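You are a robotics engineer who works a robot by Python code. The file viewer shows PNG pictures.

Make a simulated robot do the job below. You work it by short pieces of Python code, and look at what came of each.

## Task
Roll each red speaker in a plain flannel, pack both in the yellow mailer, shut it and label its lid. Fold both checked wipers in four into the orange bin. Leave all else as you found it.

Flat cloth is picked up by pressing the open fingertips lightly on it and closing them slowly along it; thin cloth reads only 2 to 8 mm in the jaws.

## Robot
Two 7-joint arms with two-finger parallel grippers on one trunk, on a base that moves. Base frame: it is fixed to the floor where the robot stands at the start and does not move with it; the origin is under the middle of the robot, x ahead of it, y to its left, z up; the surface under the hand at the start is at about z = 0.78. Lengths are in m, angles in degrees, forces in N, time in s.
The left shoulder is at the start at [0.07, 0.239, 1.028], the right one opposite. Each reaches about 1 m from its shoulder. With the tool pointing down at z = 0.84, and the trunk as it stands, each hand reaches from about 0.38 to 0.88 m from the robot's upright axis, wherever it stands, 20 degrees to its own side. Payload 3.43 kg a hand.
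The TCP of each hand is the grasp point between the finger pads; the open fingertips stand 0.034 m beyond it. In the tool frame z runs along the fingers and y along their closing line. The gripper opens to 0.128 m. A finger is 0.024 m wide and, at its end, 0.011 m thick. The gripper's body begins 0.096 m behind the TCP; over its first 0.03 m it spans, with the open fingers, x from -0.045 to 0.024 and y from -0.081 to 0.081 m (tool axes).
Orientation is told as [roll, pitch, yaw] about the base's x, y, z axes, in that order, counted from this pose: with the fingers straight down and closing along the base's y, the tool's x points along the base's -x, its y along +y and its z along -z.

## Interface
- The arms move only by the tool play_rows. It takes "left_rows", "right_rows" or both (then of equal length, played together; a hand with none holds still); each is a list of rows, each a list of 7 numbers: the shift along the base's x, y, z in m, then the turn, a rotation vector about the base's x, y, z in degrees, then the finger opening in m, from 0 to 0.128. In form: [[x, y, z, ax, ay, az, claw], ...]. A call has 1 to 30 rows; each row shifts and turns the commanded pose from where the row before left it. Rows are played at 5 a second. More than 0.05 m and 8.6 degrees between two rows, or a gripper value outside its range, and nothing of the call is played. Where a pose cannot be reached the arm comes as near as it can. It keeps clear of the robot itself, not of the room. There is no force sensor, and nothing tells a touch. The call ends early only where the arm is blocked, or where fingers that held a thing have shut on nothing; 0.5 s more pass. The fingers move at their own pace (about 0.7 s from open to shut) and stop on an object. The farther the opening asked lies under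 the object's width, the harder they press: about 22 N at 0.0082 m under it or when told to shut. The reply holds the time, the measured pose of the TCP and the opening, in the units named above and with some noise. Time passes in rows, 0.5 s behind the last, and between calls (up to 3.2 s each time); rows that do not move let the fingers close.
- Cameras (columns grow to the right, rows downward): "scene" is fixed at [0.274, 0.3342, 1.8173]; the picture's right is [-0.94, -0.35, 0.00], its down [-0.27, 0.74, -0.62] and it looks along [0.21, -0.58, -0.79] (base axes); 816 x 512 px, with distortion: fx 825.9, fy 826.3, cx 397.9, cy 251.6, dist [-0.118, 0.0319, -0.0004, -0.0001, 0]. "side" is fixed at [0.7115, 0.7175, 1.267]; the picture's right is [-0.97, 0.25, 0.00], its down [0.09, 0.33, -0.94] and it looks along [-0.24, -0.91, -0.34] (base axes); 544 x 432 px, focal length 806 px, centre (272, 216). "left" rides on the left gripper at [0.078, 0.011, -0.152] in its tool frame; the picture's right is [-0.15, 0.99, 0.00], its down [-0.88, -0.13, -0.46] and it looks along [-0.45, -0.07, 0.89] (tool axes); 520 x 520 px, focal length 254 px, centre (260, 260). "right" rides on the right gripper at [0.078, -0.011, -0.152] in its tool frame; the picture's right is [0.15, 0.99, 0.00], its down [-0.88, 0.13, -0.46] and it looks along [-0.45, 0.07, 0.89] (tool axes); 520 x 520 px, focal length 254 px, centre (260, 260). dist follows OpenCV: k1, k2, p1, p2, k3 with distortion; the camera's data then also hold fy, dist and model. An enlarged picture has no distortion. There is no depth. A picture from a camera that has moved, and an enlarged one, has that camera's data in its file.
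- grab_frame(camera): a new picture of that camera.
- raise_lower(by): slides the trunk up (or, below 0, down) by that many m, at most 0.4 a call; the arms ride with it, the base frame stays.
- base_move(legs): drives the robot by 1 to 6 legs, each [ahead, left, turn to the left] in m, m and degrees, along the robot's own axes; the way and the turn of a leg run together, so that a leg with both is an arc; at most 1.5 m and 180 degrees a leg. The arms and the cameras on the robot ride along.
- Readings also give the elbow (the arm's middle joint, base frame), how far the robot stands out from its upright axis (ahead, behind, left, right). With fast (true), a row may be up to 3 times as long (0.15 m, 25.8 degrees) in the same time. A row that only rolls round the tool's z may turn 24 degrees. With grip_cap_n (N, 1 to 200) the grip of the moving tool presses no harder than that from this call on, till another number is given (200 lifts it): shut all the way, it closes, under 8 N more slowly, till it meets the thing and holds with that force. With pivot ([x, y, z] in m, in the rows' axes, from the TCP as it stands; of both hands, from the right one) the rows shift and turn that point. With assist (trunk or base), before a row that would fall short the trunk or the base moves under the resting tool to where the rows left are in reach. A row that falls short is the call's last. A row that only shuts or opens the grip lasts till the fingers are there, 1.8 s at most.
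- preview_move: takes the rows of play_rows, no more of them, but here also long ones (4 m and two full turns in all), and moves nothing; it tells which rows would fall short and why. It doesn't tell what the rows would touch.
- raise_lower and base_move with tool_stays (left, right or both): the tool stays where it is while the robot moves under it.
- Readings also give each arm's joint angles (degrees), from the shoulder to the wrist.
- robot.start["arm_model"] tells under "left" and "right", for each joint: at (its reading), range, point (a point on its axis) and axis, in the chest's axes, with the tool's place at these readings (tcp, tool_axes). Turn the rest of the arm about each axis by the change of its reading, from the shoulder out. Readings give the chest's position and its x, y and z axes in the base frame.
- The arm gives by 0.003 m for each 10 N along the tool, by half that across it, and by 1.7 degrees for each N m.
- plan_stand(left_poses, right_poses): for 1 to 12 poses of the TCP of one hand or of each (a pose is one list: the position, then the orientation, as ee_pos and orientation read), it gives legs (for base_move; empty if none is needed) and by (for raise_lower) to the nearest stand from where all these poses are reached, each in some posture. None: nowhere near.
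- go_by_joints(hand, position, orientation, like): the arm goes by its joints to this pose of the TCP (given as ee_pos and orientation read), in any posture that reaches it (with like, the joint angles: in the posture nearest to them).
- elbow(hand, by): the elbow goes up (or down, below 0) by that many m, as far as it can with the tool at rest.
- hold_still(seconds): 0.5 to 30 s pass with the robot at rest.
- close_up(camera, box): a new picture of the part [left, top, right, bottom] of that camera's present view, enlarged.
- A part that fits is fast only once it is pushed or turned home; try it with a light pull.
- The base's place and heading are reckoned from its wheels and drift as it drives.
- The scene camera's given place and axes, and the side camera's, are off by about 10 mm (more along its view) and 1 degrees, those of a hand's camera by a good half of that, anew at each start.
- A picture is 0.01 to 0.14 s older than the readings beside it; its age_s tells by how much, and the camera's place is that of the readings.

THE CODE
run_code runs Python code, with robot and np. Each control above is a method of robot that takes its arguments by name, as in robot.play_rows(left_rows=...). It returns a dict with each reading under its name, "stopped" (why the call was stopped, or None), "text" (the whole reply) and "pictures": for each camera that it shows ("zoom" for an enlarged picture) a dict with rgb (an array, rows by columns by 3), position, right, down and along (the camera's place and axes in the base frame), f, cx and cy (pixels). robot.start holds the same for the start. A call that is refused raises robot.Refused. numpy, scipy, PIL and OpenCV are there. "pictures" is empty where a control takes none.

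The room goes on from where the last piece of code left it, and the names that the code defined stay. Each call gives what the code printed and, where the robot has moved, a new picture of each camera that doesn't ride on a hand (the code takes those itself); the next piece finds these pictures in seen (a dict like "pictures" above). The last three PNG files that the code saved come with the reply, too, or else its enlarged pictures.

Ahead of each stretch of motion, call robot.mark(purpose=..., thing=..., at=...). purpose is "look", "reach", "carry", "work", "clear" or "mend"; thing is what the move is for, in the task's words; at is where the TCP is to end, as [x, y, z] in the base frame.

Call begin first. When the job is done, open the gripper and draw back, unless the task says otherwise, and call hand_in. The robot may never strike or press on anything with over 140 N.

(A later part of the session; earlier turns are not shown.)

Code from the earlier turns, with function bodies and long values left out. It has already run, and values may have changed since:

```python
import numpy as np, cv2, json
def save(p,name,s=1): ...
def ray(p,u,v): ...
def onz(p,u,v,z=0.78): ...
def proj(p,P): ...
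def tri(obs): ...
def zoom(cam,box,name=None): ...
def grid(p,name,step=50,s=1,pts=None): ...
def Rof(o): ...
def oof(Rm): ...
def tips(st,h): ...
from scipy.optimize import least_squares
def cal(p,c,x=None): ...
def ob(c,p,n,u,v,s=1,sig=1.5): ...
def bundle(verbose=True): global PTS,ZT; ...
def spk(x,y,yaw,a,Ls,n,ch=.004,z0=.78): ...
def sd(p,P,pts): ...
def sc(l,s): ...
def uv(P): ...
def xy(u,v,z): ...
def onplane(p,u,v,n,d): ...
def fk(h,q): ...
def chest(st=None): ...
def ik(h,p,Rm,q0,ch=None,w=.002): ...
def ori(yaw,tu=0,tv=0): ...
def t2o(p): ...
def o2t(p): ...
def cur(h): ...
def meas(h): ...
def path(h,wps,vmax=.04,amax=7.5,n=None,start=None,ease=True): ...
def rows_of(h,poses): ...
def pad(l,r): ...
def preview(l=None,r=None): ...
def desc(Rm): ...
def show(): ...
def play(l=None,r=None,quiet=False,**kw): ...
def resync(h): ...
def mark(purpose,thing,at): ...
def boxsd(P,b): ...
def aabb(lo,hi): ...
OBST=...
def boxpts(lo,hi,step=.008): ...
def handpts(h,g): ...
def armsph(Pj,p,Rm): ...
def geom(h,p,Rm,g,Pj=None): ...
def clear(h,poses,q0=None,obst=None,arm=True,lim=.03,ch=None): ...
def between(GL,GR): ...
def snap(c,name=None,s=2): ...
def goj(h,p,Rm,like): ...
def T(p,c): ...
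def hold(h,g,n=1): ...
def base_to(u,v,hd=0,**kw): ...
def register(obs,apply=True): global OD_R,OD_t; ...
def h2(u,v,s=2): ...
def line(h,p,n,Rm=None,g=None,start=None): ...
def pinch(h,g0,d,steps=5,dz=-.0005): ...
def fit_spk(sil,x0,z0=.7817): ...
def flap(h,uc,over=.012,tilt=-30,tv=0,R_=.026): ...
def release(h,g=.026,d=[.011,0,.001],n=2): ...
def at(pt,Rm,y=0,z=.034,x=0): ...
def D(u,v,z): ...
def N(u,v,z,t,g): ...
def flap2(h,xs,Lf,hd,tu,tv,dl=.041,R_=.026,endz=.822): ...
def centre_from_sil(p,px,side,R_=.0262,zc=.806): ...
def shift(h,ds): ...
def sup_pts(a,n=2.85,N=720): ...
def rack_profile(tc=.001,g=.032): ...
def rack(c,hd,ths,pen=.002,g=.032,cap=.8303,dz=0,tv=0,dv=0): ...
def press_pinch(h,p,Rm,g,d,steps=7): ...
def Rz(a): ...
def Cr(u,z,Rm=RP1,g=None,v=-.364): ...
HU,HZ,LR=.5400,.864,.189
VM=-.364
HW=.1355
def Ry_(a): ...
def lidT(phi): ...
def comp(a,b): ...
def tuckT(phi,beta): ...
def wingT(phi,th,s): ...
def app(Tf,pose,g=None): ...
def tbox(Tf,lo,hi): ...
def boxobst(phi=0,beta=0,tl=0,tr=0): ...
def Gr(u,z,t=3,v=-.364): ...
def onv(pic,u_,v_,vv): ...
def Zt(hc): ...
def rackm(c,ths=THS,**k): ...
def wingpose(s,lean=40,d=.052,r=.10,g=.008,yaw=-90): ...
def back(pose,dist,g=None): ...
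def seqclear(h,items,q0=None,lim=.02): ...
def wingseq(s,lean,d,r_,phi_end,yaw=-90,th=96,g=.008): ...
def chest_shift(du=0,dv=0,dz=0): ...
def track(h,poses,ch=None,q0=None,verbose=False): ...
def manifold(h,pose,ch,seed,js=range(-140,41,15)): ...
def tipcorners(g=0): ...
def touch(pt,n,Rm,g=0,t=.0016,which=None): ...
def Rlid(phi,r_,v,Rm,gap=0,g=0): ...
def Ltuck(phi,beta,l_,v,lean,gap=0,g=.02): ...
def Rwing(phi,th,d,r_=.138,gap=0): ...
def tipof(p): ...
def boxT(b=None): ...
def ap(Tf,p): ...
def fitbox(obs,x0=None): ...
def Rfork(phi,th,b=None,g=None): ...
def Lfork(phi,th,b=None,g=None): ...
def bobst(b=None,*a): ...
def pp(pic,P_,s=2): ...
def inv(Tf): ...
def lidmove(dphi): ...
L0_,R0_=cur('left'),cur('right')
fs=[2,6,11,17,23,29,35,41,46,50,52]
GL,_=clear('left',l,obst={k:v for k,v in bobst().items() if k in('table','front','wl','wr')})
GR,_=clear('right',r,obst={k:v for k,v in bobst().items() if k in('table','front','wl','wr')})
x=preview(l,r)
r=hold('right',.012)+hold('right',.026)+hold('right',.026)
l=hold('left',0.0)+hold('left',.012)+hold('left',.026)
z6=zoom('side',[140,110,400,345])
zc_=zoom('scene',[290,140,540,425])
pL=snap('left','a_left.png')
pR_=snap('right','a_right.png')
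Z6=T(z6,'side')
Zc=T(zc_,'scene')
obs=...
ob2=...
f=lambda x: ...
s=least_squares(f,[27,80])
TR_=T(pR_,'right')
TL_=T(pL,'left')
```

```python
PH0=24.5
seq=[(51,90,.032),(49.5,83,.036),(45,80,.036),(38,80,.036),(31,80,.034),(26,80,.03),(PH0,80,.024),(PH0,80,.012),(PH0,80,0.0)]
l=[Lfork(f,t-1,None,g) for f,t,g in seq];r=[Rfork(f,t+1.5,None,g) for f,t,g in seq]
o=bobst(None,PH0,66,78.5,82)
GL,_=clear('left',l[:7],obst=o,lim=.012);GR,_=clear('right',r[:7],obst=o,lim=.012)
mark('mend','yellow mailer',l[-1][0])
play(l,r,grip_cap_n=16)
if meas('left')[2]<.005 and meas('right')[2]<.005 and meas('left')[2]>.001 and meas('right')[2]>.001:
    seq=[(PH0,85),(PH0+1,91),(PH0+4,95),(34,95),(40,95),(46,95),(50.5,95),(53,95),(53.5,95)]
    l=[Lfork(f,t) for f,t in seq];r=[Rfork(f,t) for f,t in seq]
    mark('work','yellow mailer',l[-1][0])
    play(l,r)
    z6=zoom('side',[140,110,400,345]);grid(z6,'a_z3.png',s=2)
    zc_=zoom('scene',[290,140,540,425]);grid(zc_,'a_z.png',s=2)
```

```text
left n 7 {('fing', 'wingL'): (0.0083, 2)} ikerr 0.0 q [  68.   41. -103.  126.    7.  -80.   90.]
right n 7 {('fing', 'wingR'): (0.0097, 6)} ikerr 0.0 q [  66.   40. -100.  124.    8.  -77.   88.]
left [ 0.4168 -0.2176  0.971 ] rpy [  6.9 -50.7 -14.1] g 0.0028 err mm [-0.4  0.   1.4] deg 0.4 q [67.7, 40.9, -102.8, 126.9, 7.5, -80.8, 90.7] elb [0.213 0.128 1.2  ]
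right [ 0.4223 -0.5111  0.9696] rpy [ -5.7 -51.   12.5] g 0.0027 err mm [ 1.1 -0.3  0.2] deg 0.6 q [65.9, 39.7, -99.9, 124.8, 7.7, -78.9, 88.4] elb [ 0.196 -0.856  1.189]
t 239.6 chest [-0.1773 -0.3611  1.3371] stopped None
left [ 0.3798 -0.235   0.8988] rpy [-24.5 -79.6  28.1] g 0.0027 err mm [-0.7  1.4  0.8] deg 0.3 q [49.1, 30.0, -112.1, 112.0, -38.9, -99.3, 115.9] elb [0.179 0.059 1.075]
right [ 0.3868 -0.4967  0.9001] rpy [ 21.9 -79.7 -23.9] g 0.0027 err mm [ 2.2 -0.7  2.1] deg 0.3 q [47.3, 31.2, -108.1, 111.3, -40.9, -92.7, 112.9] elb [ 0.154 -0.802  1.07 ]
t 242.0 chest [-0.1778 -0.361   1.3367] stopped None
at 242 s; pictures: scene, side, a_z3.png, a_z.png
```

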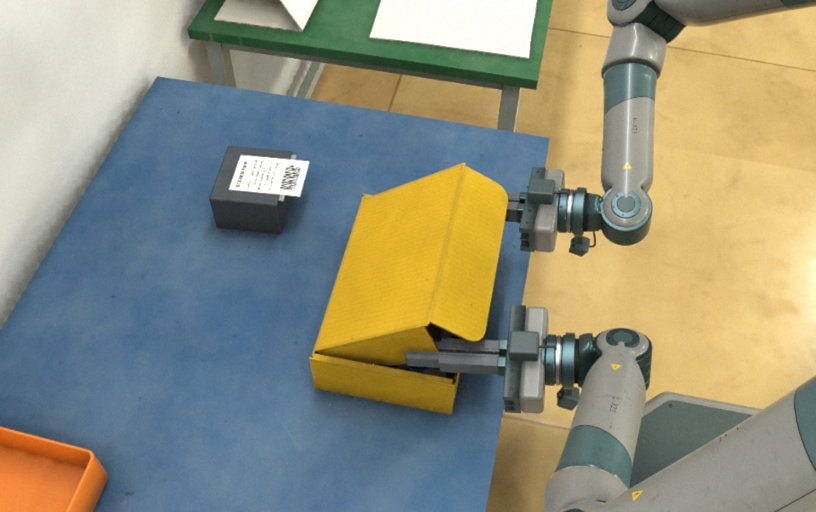

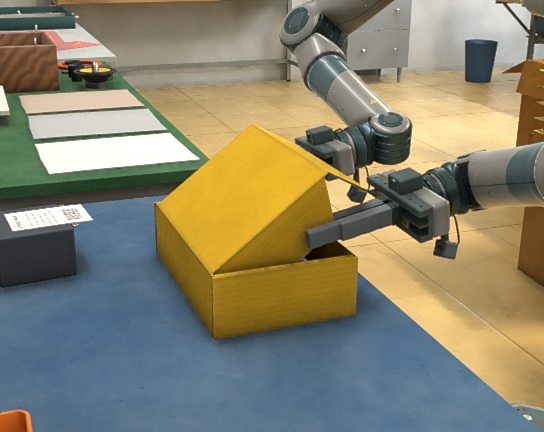

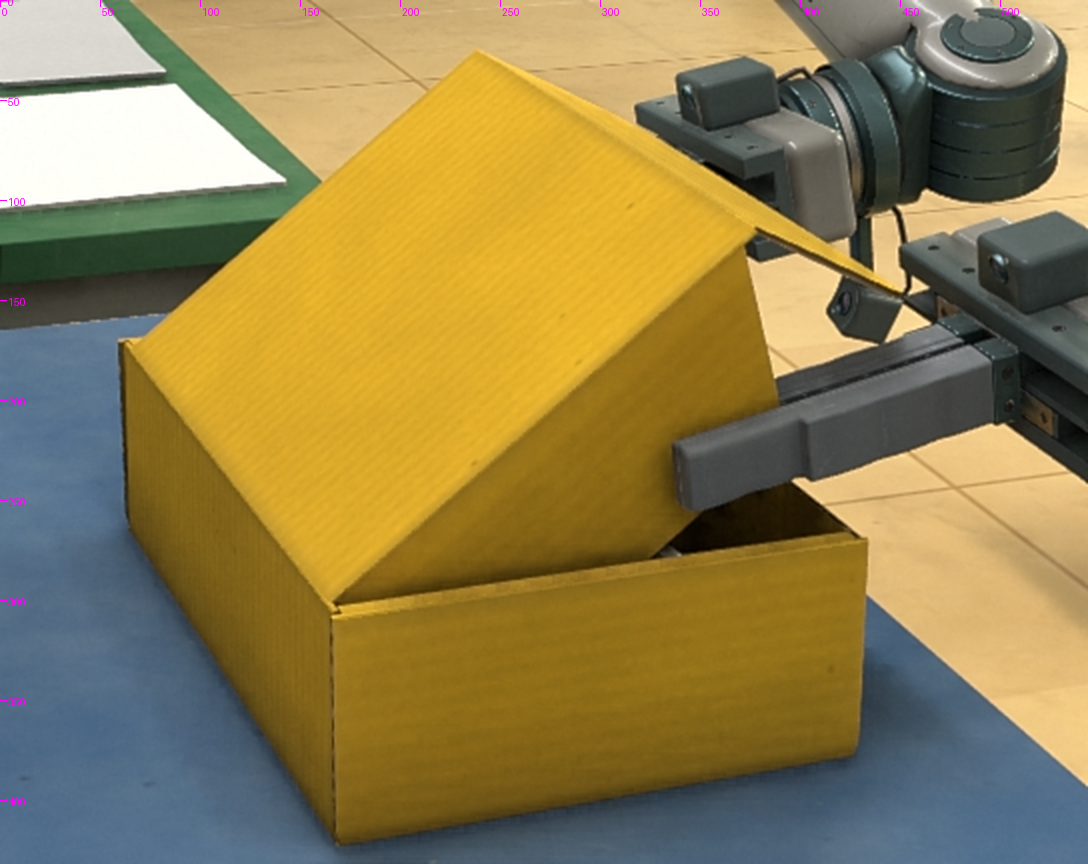

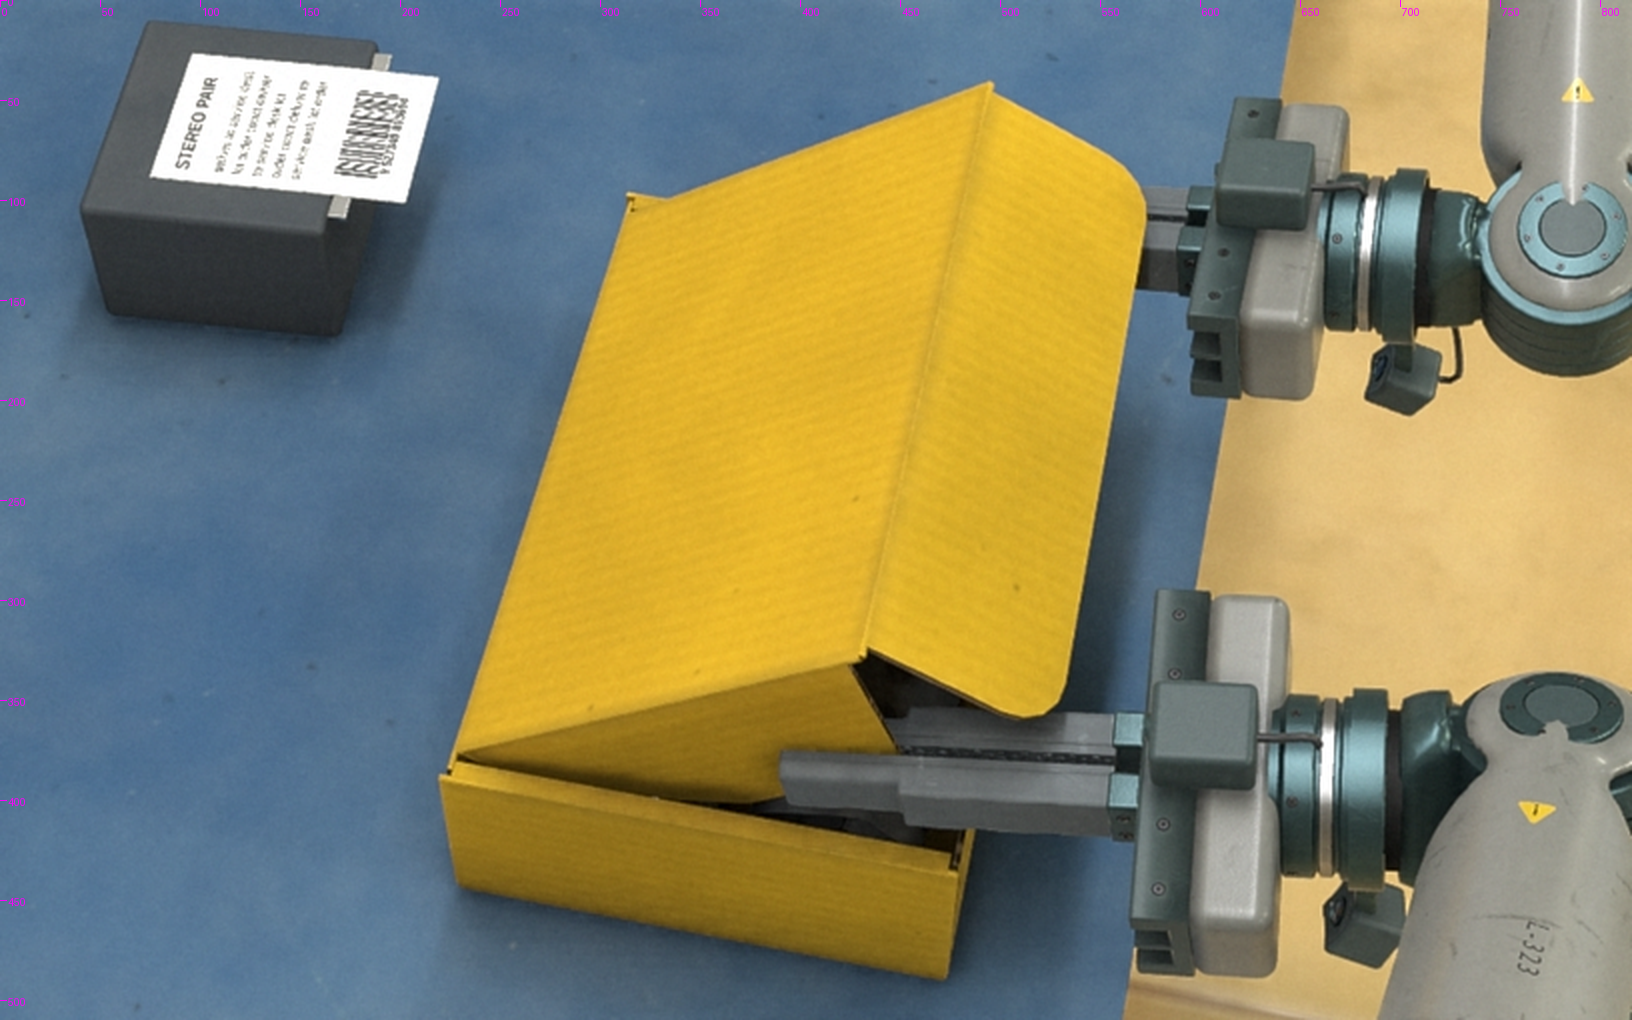

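```python
Z6=T(z6,'side');Zc=T(zc_,'scene')
obs=[(Z6,[.541,-.2145,.7805],338,844),(Z6,[.346,-.2145,.7805],856,754),(Z6,[.346,-.2145,.864],867,538),(Z6,[.541,-.513,.864],119,340),(Zc,[.541,-.2145,.864],440,775),(Zc,[.346,-.2145,.7805],946,978),(Zc,[.541,-.513,.864],628,193)]
BX=fitbox(obs)
def fitlid(ob2,x0):
    f=lambda x:np.concatenate([np.array(proj(p,ap(comp(boxT(),tuckT(x[0],x[1])),P_))).ravel()*2-[a,b] for p,P_,a,b in ob2])
    s=least_squares(f,x0);print('phi,beta',s.x.round(1),s.fun.round(0));return s.x
CL=[HU,VM+HW,HZ+LR];CR=[HU,VM-HW,HZ+LR]
PB=fitlid([(Z6,CL,754,231),(Z6,CR,478,52),(Zc,CL,865,655),(Zc,CR,990,85),(Zc,[HU,VM+HW-.024,HZ+LR+.08],1064,690),(Zc,[HU,VM-HW+.024,HZ+LR+.08],1145,215)],[53,66])
def straddle(phi,beta,v=-.35,a=.035,l_=.06,gap=0,b=None):
    T1=comp(boxT(b),lidT(phi));T2=comp(boxT(b),tuckT(phi,beta));t=.0016+gap
    p1=ap(T1,[HU+t,v,HZ+LR-a]);p2=ap(T2,[HU+t,v,HZ+LR+l_])
    y=p1-p2;g=np.linalg.norm(y);y/=g;x=boxT(b)[0][:,1];Rm=np.c_[x,y,np.cross(x,y)]
    return (at((p1+p2)/2,Rm),Rm,g)
def brace(v=-.365,gap=0,z=.846):
    Rm=boxT()[0]@ori(90,10,28);n=boxT()[0][:,0]
    p=at(ap(boxT(),[.56,v,z]),Rm)
    S=geom('right',p,Rm,0)['fing'][:,:3];o=bobst(None,60,90,88,88)
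    for k in range(12):
        d=min(boxsd(S,o[k_]).min() for k_ in('rear','lid'))-gap;p=p-n*d;S=S-n*d
    return (p,Rm,0.0)
for f,b in ((53,66),(56,106),(67,106)):
    P_=straddle(f,b);print(f,b,P_[0].round(3),desc(P_[1]),round(P_[2],4),np.linalg.det(P_[1]).round(2))
print(brace())
Lc=cur('left');tw=tipof(back(Lc,.062))
S0_=straddle(PB[0],PB[1],gap=.014)
wl=[(Lc[0],Lc[1],.016),back(Lc,.062,.016)]
R1_=Rz(-25)@ori(0,62);R2_=ori(-60,32)
l=[(Lc[0]+[0,.004,0],Lc[1],.02)]
l+=path('left',[(back(Lc,.062)[0]+[0,.006,0],Lc[1],.02),(at(tw+[-.004,.04,.008],ori(-8,72)),ori(-8,72),.02),(at(tw+[-.004,.045,.085],ori(-40,45)),ori(-40,45),.045),(at([.37,-.26,1.02],ori(-75,18)),ori(-75,18),.08),(S0_[0]+[0,0,.025],S0_[1],.086),S0_],start=l[-1],vmax=.035,amax=8)
print(len(l))
o=bobst(None,PB[0],PB[1],88,95)
GL,ql=clear('left',l,obst=o,lim=.012);GR,_=clear('right',[cur('right')],obst={'t':OBST['table']});between(GL,GR)
seqS=[straddle(f,b) for f,b in ((53,70),(54,85),(55,97),(57,106),(63,106),(68,106))]
oo=track('left',l+seqS);print([round(x[0]) for x in oo],oo[-1][3].round(0))
x=preview(l[1::2]+[l[-1]]+seqS,None)
```

```text
box [-0.0041  0.0008  1.2254] res [-2.  2.  0.  2.  1.  3. -2. -1.  2.  1.  2.  0.  0. -3.]
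phi,beta [53.2 66.1] [-2. -0. -3.  1. -2. -4. -0. -2.  4.  1.  2.  7.]
53 66 [ 0.372 -0.353  0.988] [  5.5   0.  -88.8] 0.0825 1.0
56 106 [ 0.366 -0.353  0.959] [ 37.5   0.  -88.8] 0.063 1.0
67 106 [ 0.351 -0.353  0.925] [ 48.5  -0.  -88.8] 0.063 1.0
(array([ 0.5546, -0.3796,  0.8756]), array([[ 0.0189, -0.9863,  0.1637],
       [-0.8827,  0.0604,  0.4659],
       [-0.4695, -0.1533, -0.8695]]), 0.0)
21
left n 21 {('fing', 'tuck'): (0.0065, 5), ('fing', 'wingL'): (0.0027, 3)} ikerr 0.0 q [  91.   17. -107.  104.   82.  -73.    1.]
right n 1 {} ikerr 0.0 q [  47.   31. -108.  111.  -41.  -92.  114.]
hand to hand (0.0708, 20, 'fing', 'body')
[16, 13, 9, 10, 13, 13, 9, 5, 2, 1, 1, 2, 4, 8, 12, 17, 22, 30, 37, 39, 40, 38, 31, 26, 24, 22, 18] [  78.    9. -125.  120.   19.  -97.   40.]
every row is in reach
at 242 s; pictures: scene, side
```

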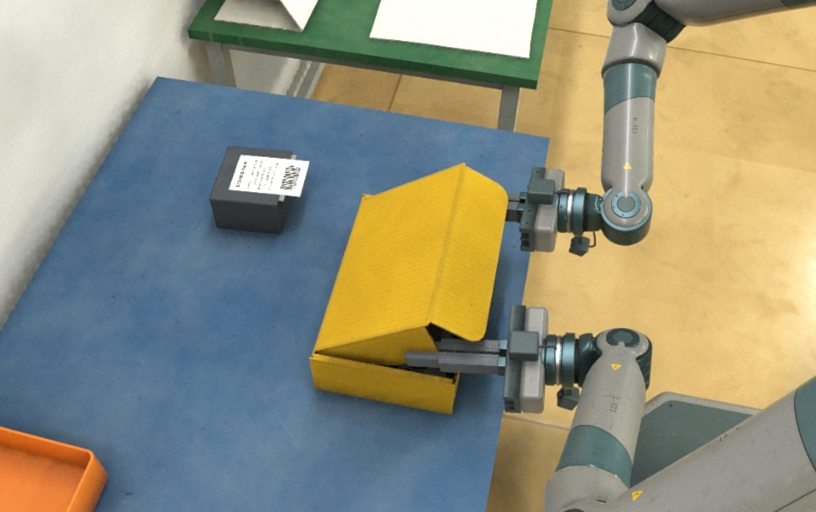

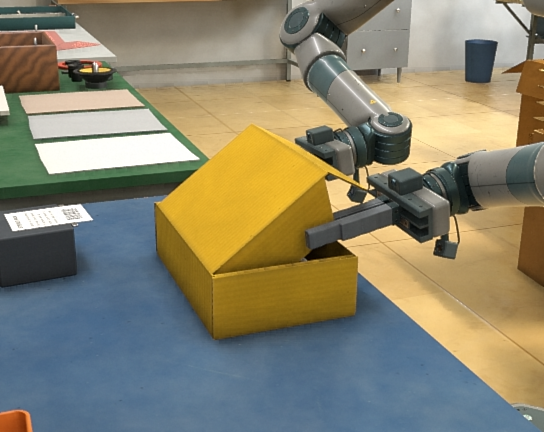

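```python
l0=[Lfork(53.5,t) for t in (92,89)];r0=[Rfork(53.5,t) for t in (92,89)]
Lc=l0[-1];tw=tipof(back(Lc,.062))
l=l0+[(Lc[0],Lc[1],.018)]
l+=path('left',[back(Lc,.064,.018),(at(tw+[-.004,.036,.008],ori(-8,70)),ori(-8,70),.02),(at(tw+[.006,.04,.085],ori(-38,42)),ori(-38,42),.045),(at([.375,-.26,1.02],ori(-75,16)),ori(-75,16),.08),(S0_[0]+[0,0,.025],S0_[1],.086),S0_],start=l[-1],vmax=.035,amax=8)
GL,ql=clear('left',l[2:],obst=o,lim=.012);print(len(l))
x=preview(l,r0)
if x['text'].startswith('every'):
    mark('reach','yellow mailer',S0_[0])
    play(l,r0)
    z6=zoom('side',[140,110,400,345]);grid(z6,'a_z3.png',s=2)
    pL=snap('left','a_left.png')
```

```text
left n 21 {('fing', 'tuck'): (0.009, 5), ('fing', 'wingL'): (0.0024, 3)} ikerr 0.0 q [  91.   17. -108.  104.   82.  -73.    1.]
23
every row is in reach
left [ 0.3731 -0.3525  1.0004] rpy [  4.4   0.1 -88.8] g 0.0974 err mm [-0.2  0.2  1.5] deg 0.1 q [87.6, 18.4, -102.5, 105.0, 79.6, -77.9, 0.6] elb [ 0.31  -0.025  1.312]
right [ 0.3864 -0.5033  0.8985] rpy [ -5.2 -80.9   6.5] g 0.0027 err mm [ 0.3 -0.1  0.7] deg 0.7 q [49.0, 32.9, -110.9, 111.7, -42.2, -90.3, 110.3] elb [ 0.156 -0.813  1.081]
t 247.3 chest [-0.1774 -0.3618  1.3363] stopped None
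at 247 s; pictures: scene, side, a_z3.png, a_left.png
```

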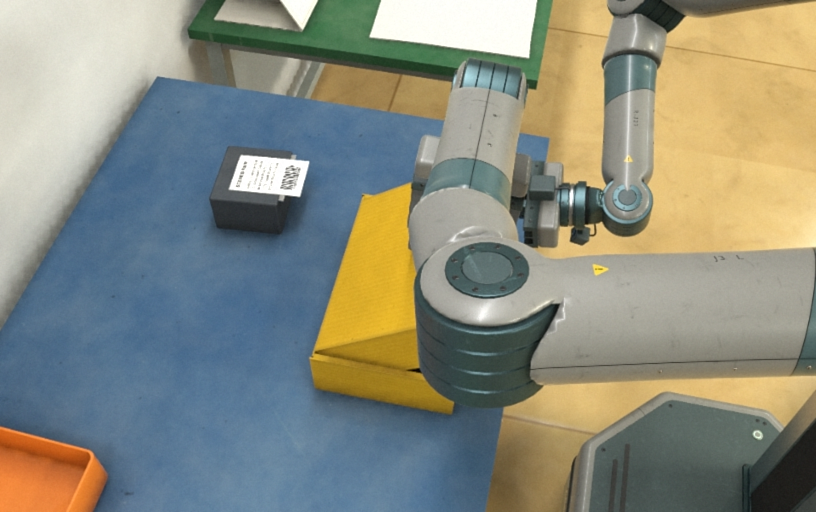

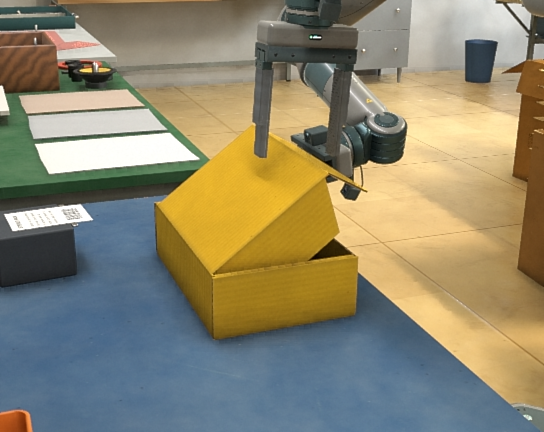

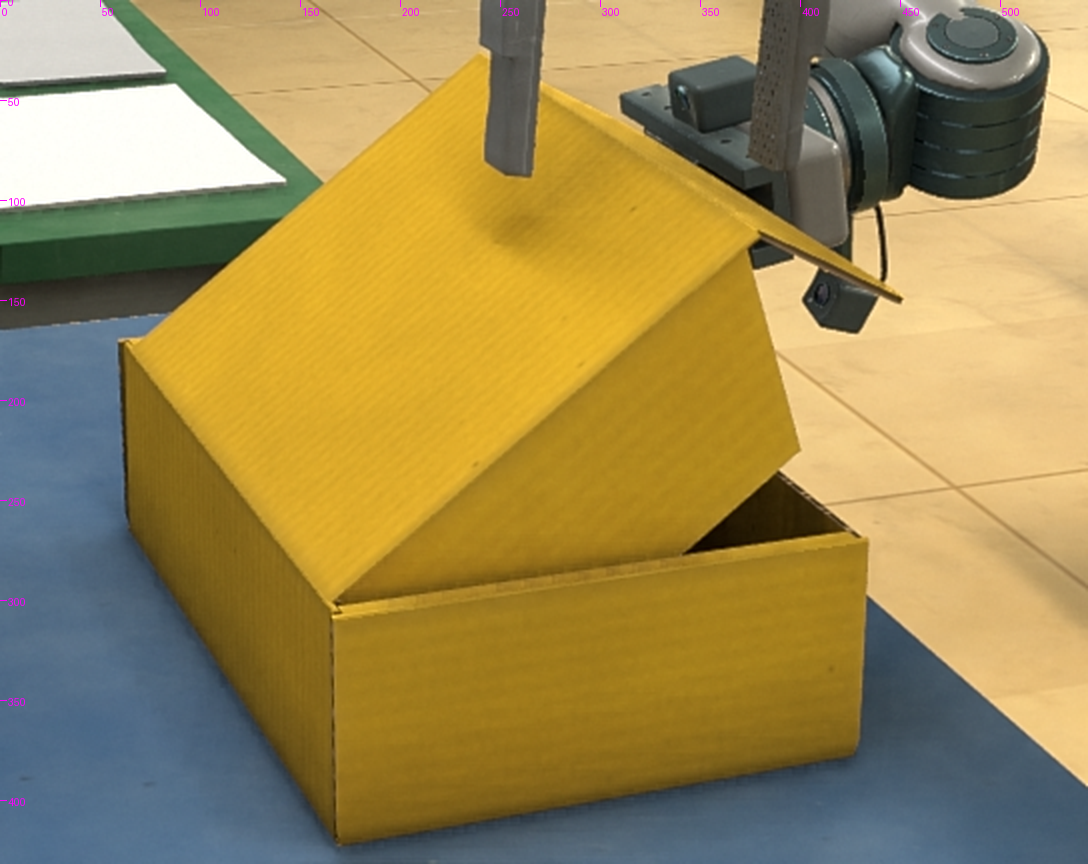

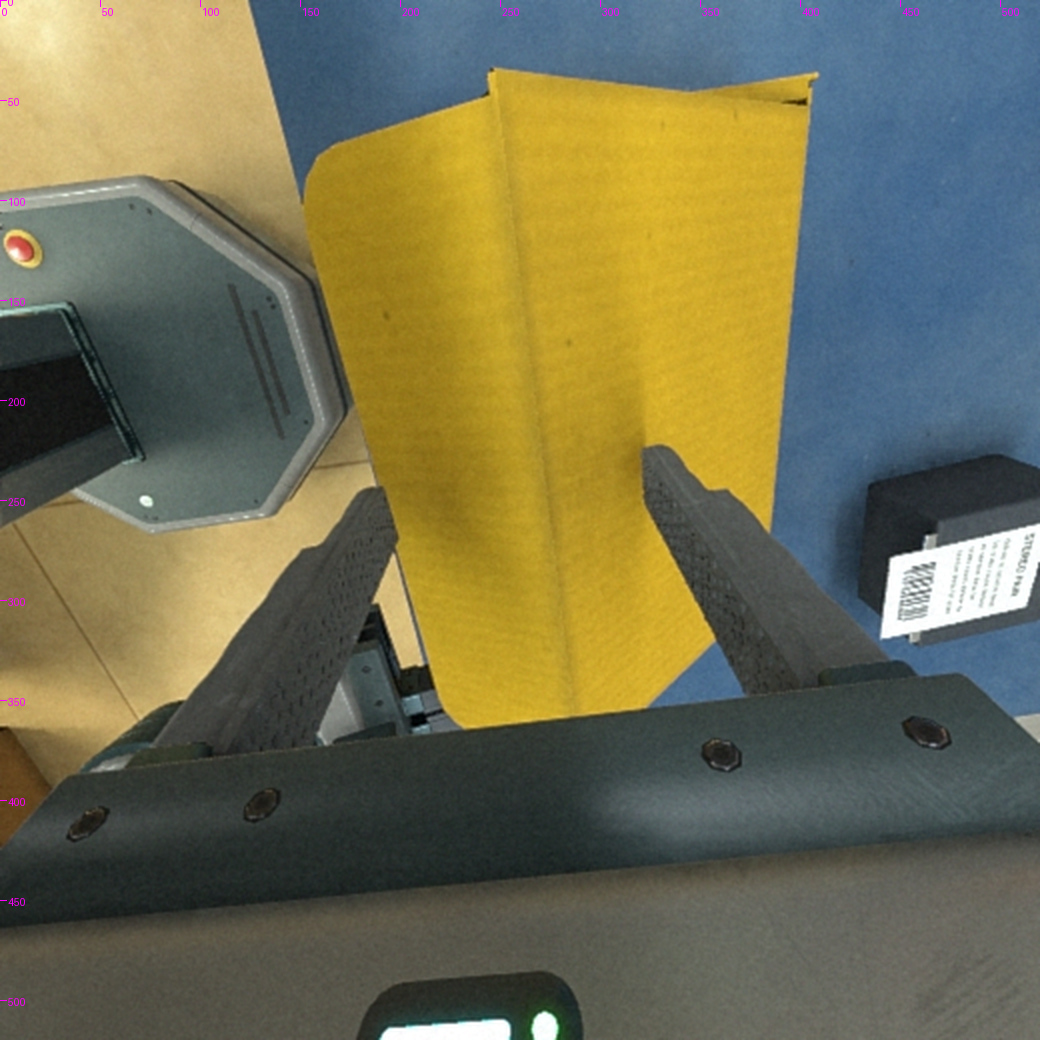

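```python
S1_=straddle(53.8,68)
l=line('left',S1_[0],3,S1_[1],S1_[2])+[S1_]
Rc=cur('right');tw=tipof(back(Rc,.064))
BR=brace(-.358,.002);BR0=brace(-.40,.014,.87)
r=[Rc]*4+[(Rc[0],Rc[1],.018)]
Ra=ori(10,70);Rb=ori(45,40,22);Rcc=ori(80,15,30)
r+=path('right',[back(Rc,.064,.018),(at(tw+[-.002,-.04,.006],Ra),Ra,.016),(at([.43,-.575,.925],Rb),Rb,.008),(at([.55,-.54,.905],Rcc),Rcc,0.0),BR0,BR],start=r[-1],vmax=.04,amax=8)
o=bobst(None,53.8,68,88,88);print(len(r))
GR,qr=clear('right',r[4:],obst=o,lim=.015);GL,_=clear('left',[S1_],obst={'t':OBST['table']});between(GL,GR)
oo=track('right',r);print([round(x[0]) for x in oo])
x=preview(l,r)
```

```text
25
right n 21 {('fing', 'rear'): (0.0026, 20), ('fing', 'lid'): (0.002, 20), ('fing', 'tuck'): (0.0063, 3), ('fing', 'wingR'): (0.0028, 3), ('body', 'tuck'): (0.0134, 0)} ikerr 0.01 q [  89.    6. -142.   61.  -22.   24.  102.]
left n 1 {} ikerr 0.0 q [  86.   18. -104.  106.   74.  -77.    4.]
hand to hand (0.059, 20, 'fing', 'body')
[26, 26, 26, 26, 26, 22, 19, 19, 16, 13, 13, 14, 18, 22, 16, 7, 0, 0, 3, 4, 5, 5, 5, 5, 5]
every row is in reach
at 247 s; pictures: scene, side
```

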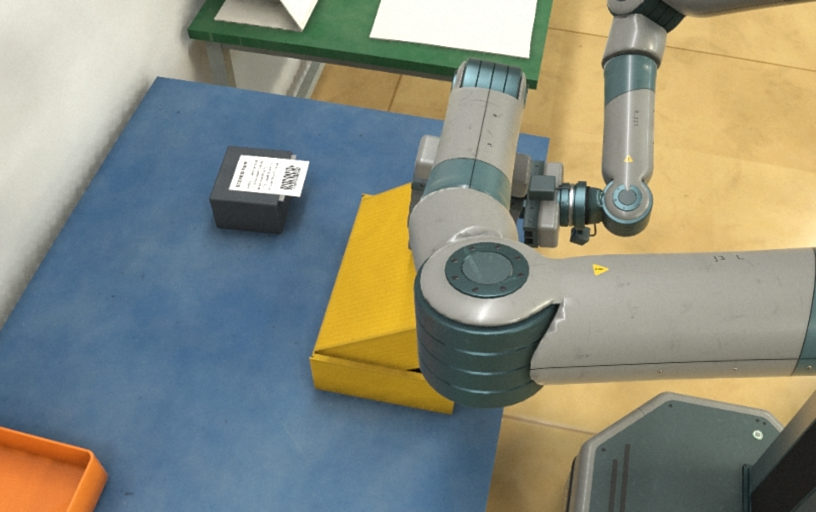

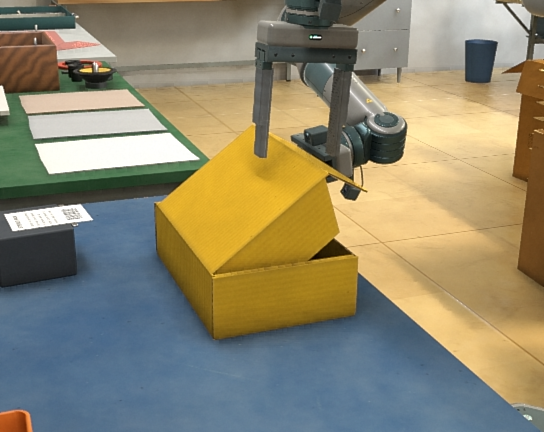

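```python
def brace(v=-.365,gap=0,z=.846):
    Rm=boxT()[0]@ori(90,8,16);n=boxT()[0][:,0]
    p=at(ap(boxT(),[.56,v,z]),Rm)
    S=geom('right',p,Rm,0)['fing'][:,:3];o=bobst(None,60,90,88,88)
    for k in range(12):
        d=min(boxsd(S,o[k_]).min() for k_ in('rear','lid'))-gap;p=p-n*d;S=S-n*d
    return (p,Rm,0.0)
BR=brace(-.362,.002);BR0=brace(-.41,.014,.872)
r=[Rc]*4+[(Rc[0],Rc[1],.018)]
Ra=ori(6,68);Rb=ori(40,32,2);Rcc=ori(78,10,8)
r+=path('right',[back(Rc,.064,.018),(at(tw+[-.002,-.04,.006],Ra),Ra,.016),(at([.43,-.575,.93],Rb),Rb,.008),(at([.555,-.54,.91],Rcc),Rcc,0.0),BR0,BR],start=r[-1],vmax=.04,amax=8)
print(len(r))
GR,qr=clear('right',r[4:],obst=o,lim=.015);between(GL,GR)
oo=track('right',r);print([(round(x[0]),round(x[3][5])) for x in oo])
x=preview(l,r)
if x['text'].startswith('every') and len(r)<=30:
    mark('work','yellow mailer',BR[0])
    play(l,r)
    z6=zoom('side',[140,110,400,345]);grid(z6,'a_z3.png',s=2)
    pL=snap('left','a_left.png');pR_=snap('right','a_right.png')
```

```text
26
right n 22 {('fing', 'rear'): (0.002, 21), ('fing', 'lid'): (0.0031, 21), ('fing', 'tuck'): (0.0045, 3), ('fing', 'wingR'): (0.0029, 3), ('body', 'tuck'): (0.0134, 0)} ikerr 0.0 q [  78.   10. -108.   60.   95.  -49.  -43.]
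hand to hand (0.0461, 21, 'fing', 'body')
[(26, -89), (26, -89), (26, -89), (26, -89), (26, -89), (22, -93), (18, -97), (19, -95), (14, -93), (12, -89), (11, -84), (11, -78), (14, -73), (18, -68), (23, -64), (29, -57), (29, -51), (29, -48), (31, -49), (34, -52), (35, -53), (37, -52), (39, -51), (37, -51), (35, -50), (33, -49)]
every row is in reach
left [ 0.3702 -0.3521  0.9862] rpy [  7.7  -0.2 -88.9] g 0.0816 err mm [0.  0.6 1.7] deg 0.3 q [86.6, 18.5, -103.9, 107.7, 74.0, -77.1, 4.4] elb [ 0.309 -0.025  1.304]
right [ 0.553 -0.37   0.878] rpy [ -7.9 -16.1  91.2] g 0.0 err mm [ 0.7  0.2 -0.4] deg 0.1 q [80.4, 9.7, -113.1, 60.9, 98.9, -46.3, -41.8] elb [ 0.302 -0.652  1.253]
t 253.3 chest [-0.1759 -0.3611  1.3366] stopped None
at 253 s; pictures: scene, side, a_z3.png, a_left.png, a_right.png
```

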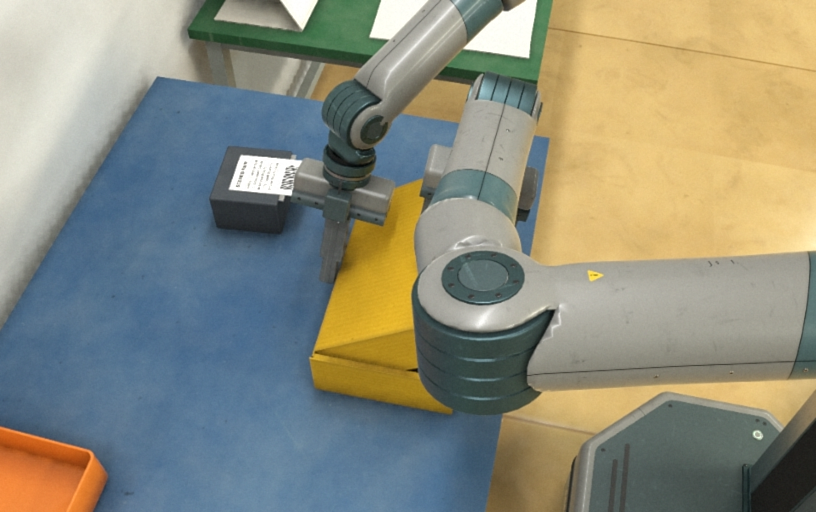

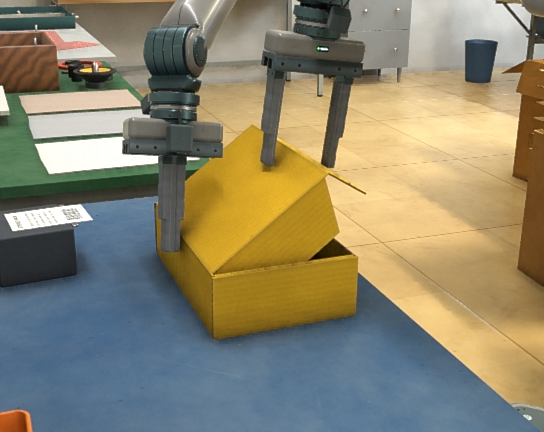

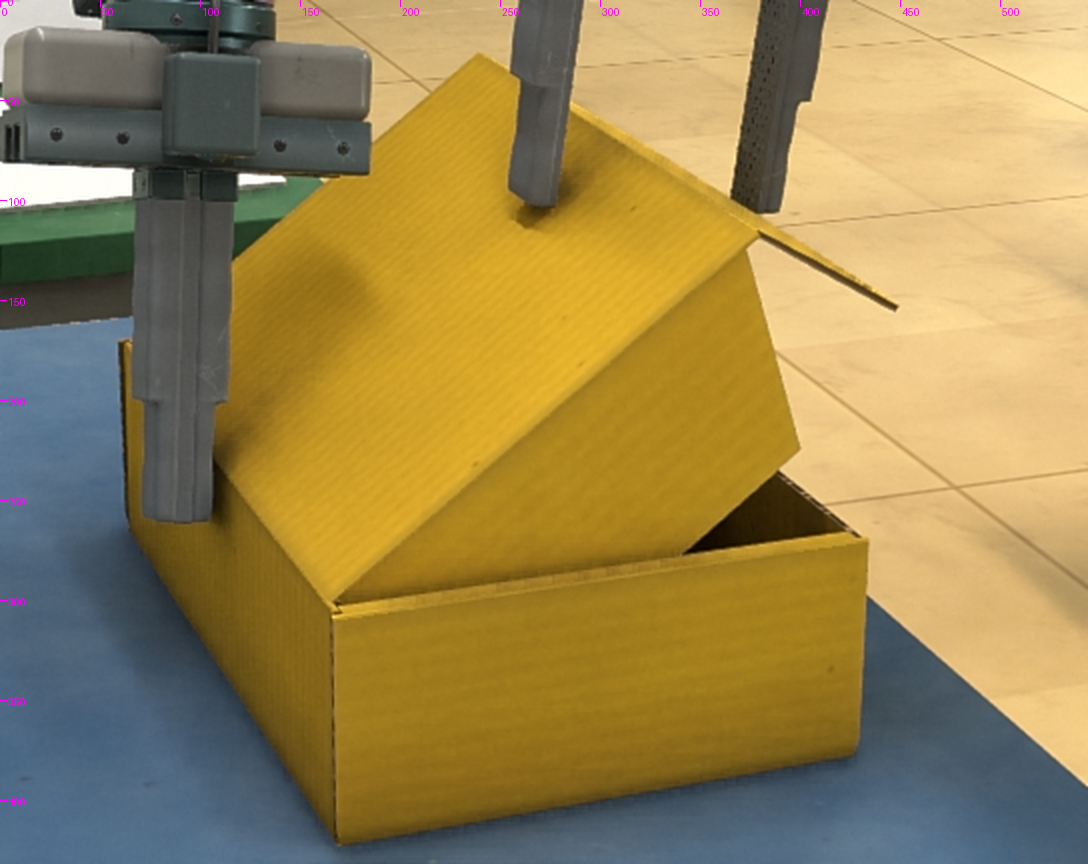

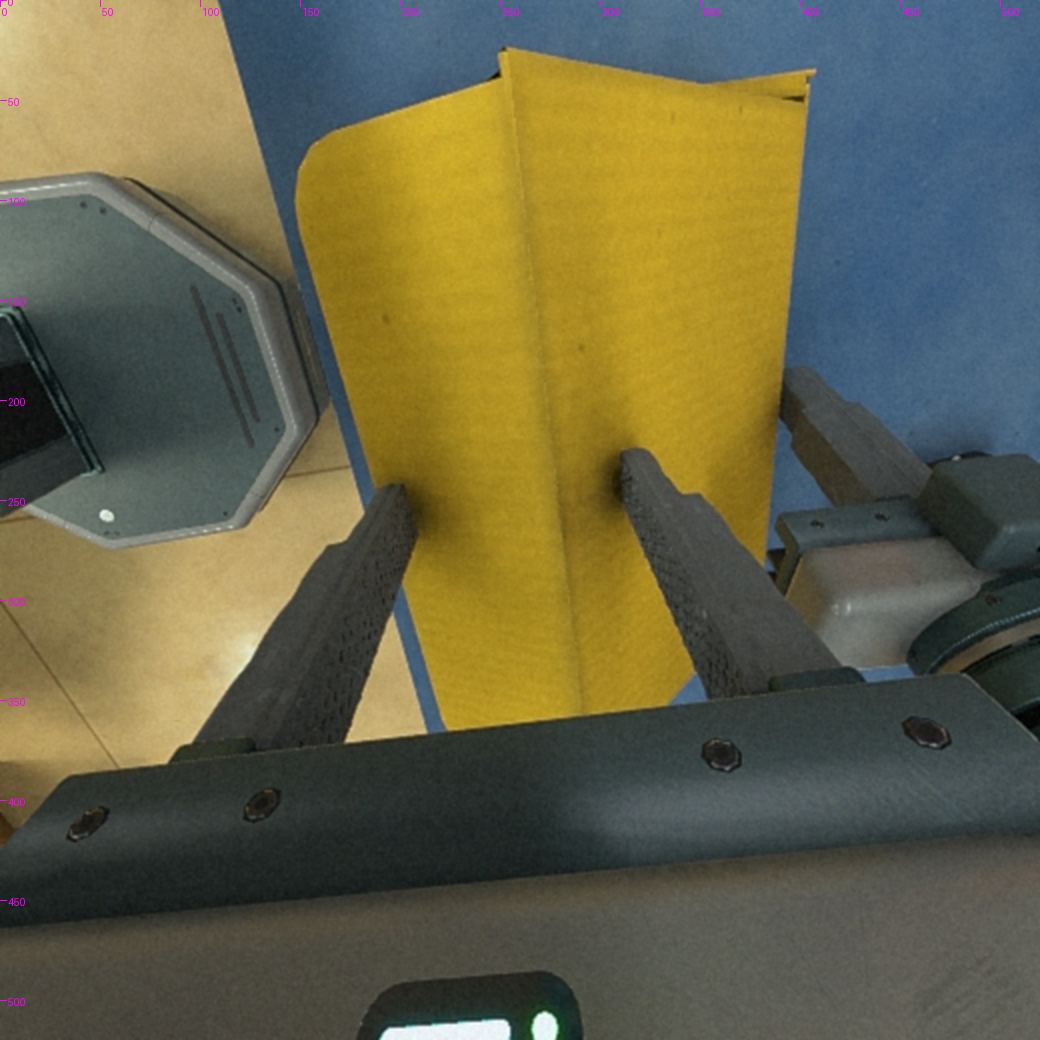

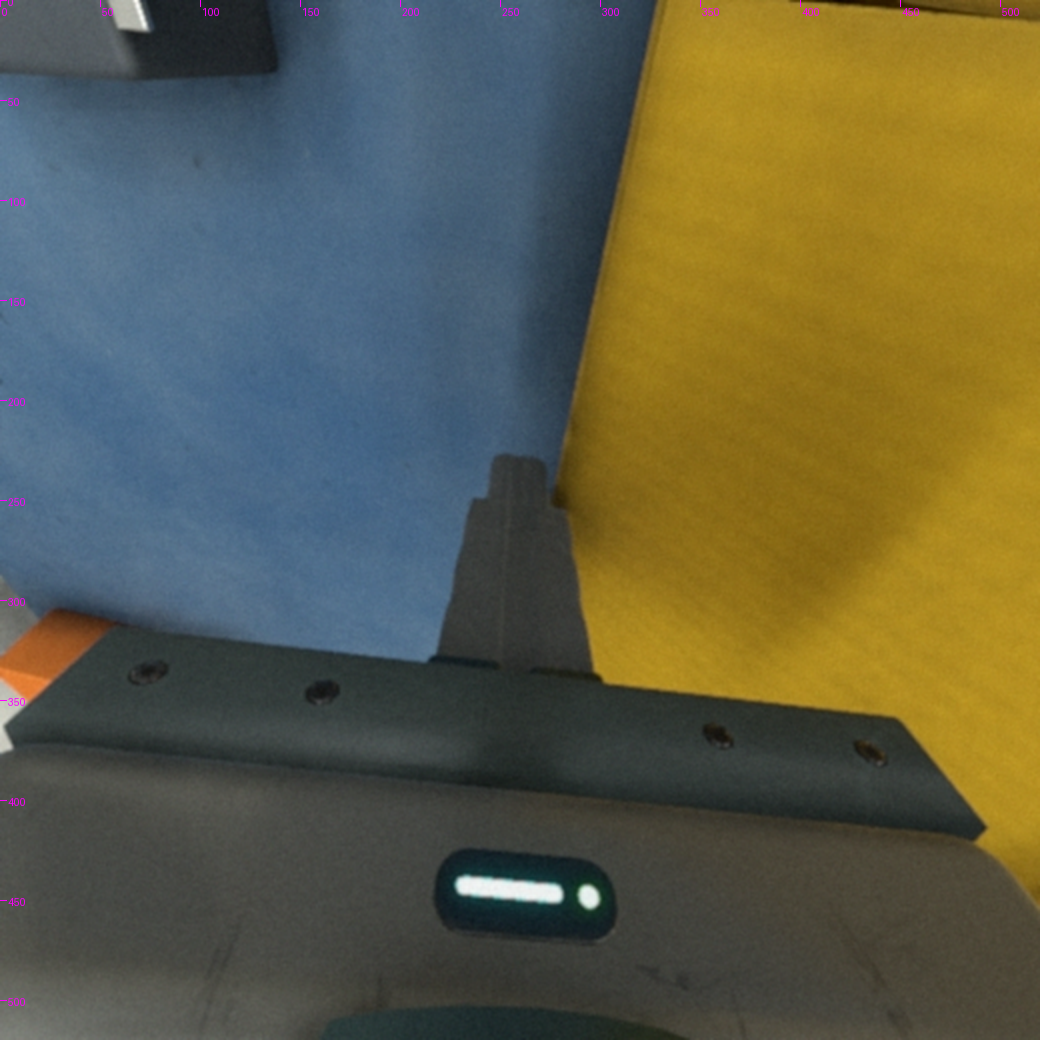

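```python
seq=[(54,72),(54.3,78),(54.8,85),(55.5,92),(56.5,98),(58,103),(60,106),(62,106.5),(62.5,106.5)]
l=[straddle(f,b) for f,b in seq]
mark('work','yellow mailer',l[-1][0])
play(l,None)
z6=zoom('side',[270,170,400,300]);grid(z6,'a_z3.png',s=2)
pL=snap('left','a_left.png')
z7=zoom('side',[140,110,400,345]);grid(z7,'a_z2.png',s=2)
```

```text
left [ 0.3561 -0.3525  0.9409] rpy [ 44.2   0.2 -89. ] g 0.0634 err mm [-0.5  0.6  2. ] deg 0.4 q [79.4, 12.1, -119.6, 121.6, 25.3, -94.2, 34.8] elb [ 0.307 -0.068  1.243]
right [ 0.5531 -0.3702  0.8782] rpy [ -7.9 -16.1  91.2] g 0.0 err mm [ 0.8 -0.  -0.2] deg 0.1 q [80.3, 9.7, -113.1, 60.8, 98.9, -46.3, -41.9] elb [ 0.302 -0.652  1.253]
t 255.7 chest [-0.1763 -0.3612  1.3369] stopped None
at 256 s; pictures: scene, side, a_z3.png, a_left.png, a_z2.png
```

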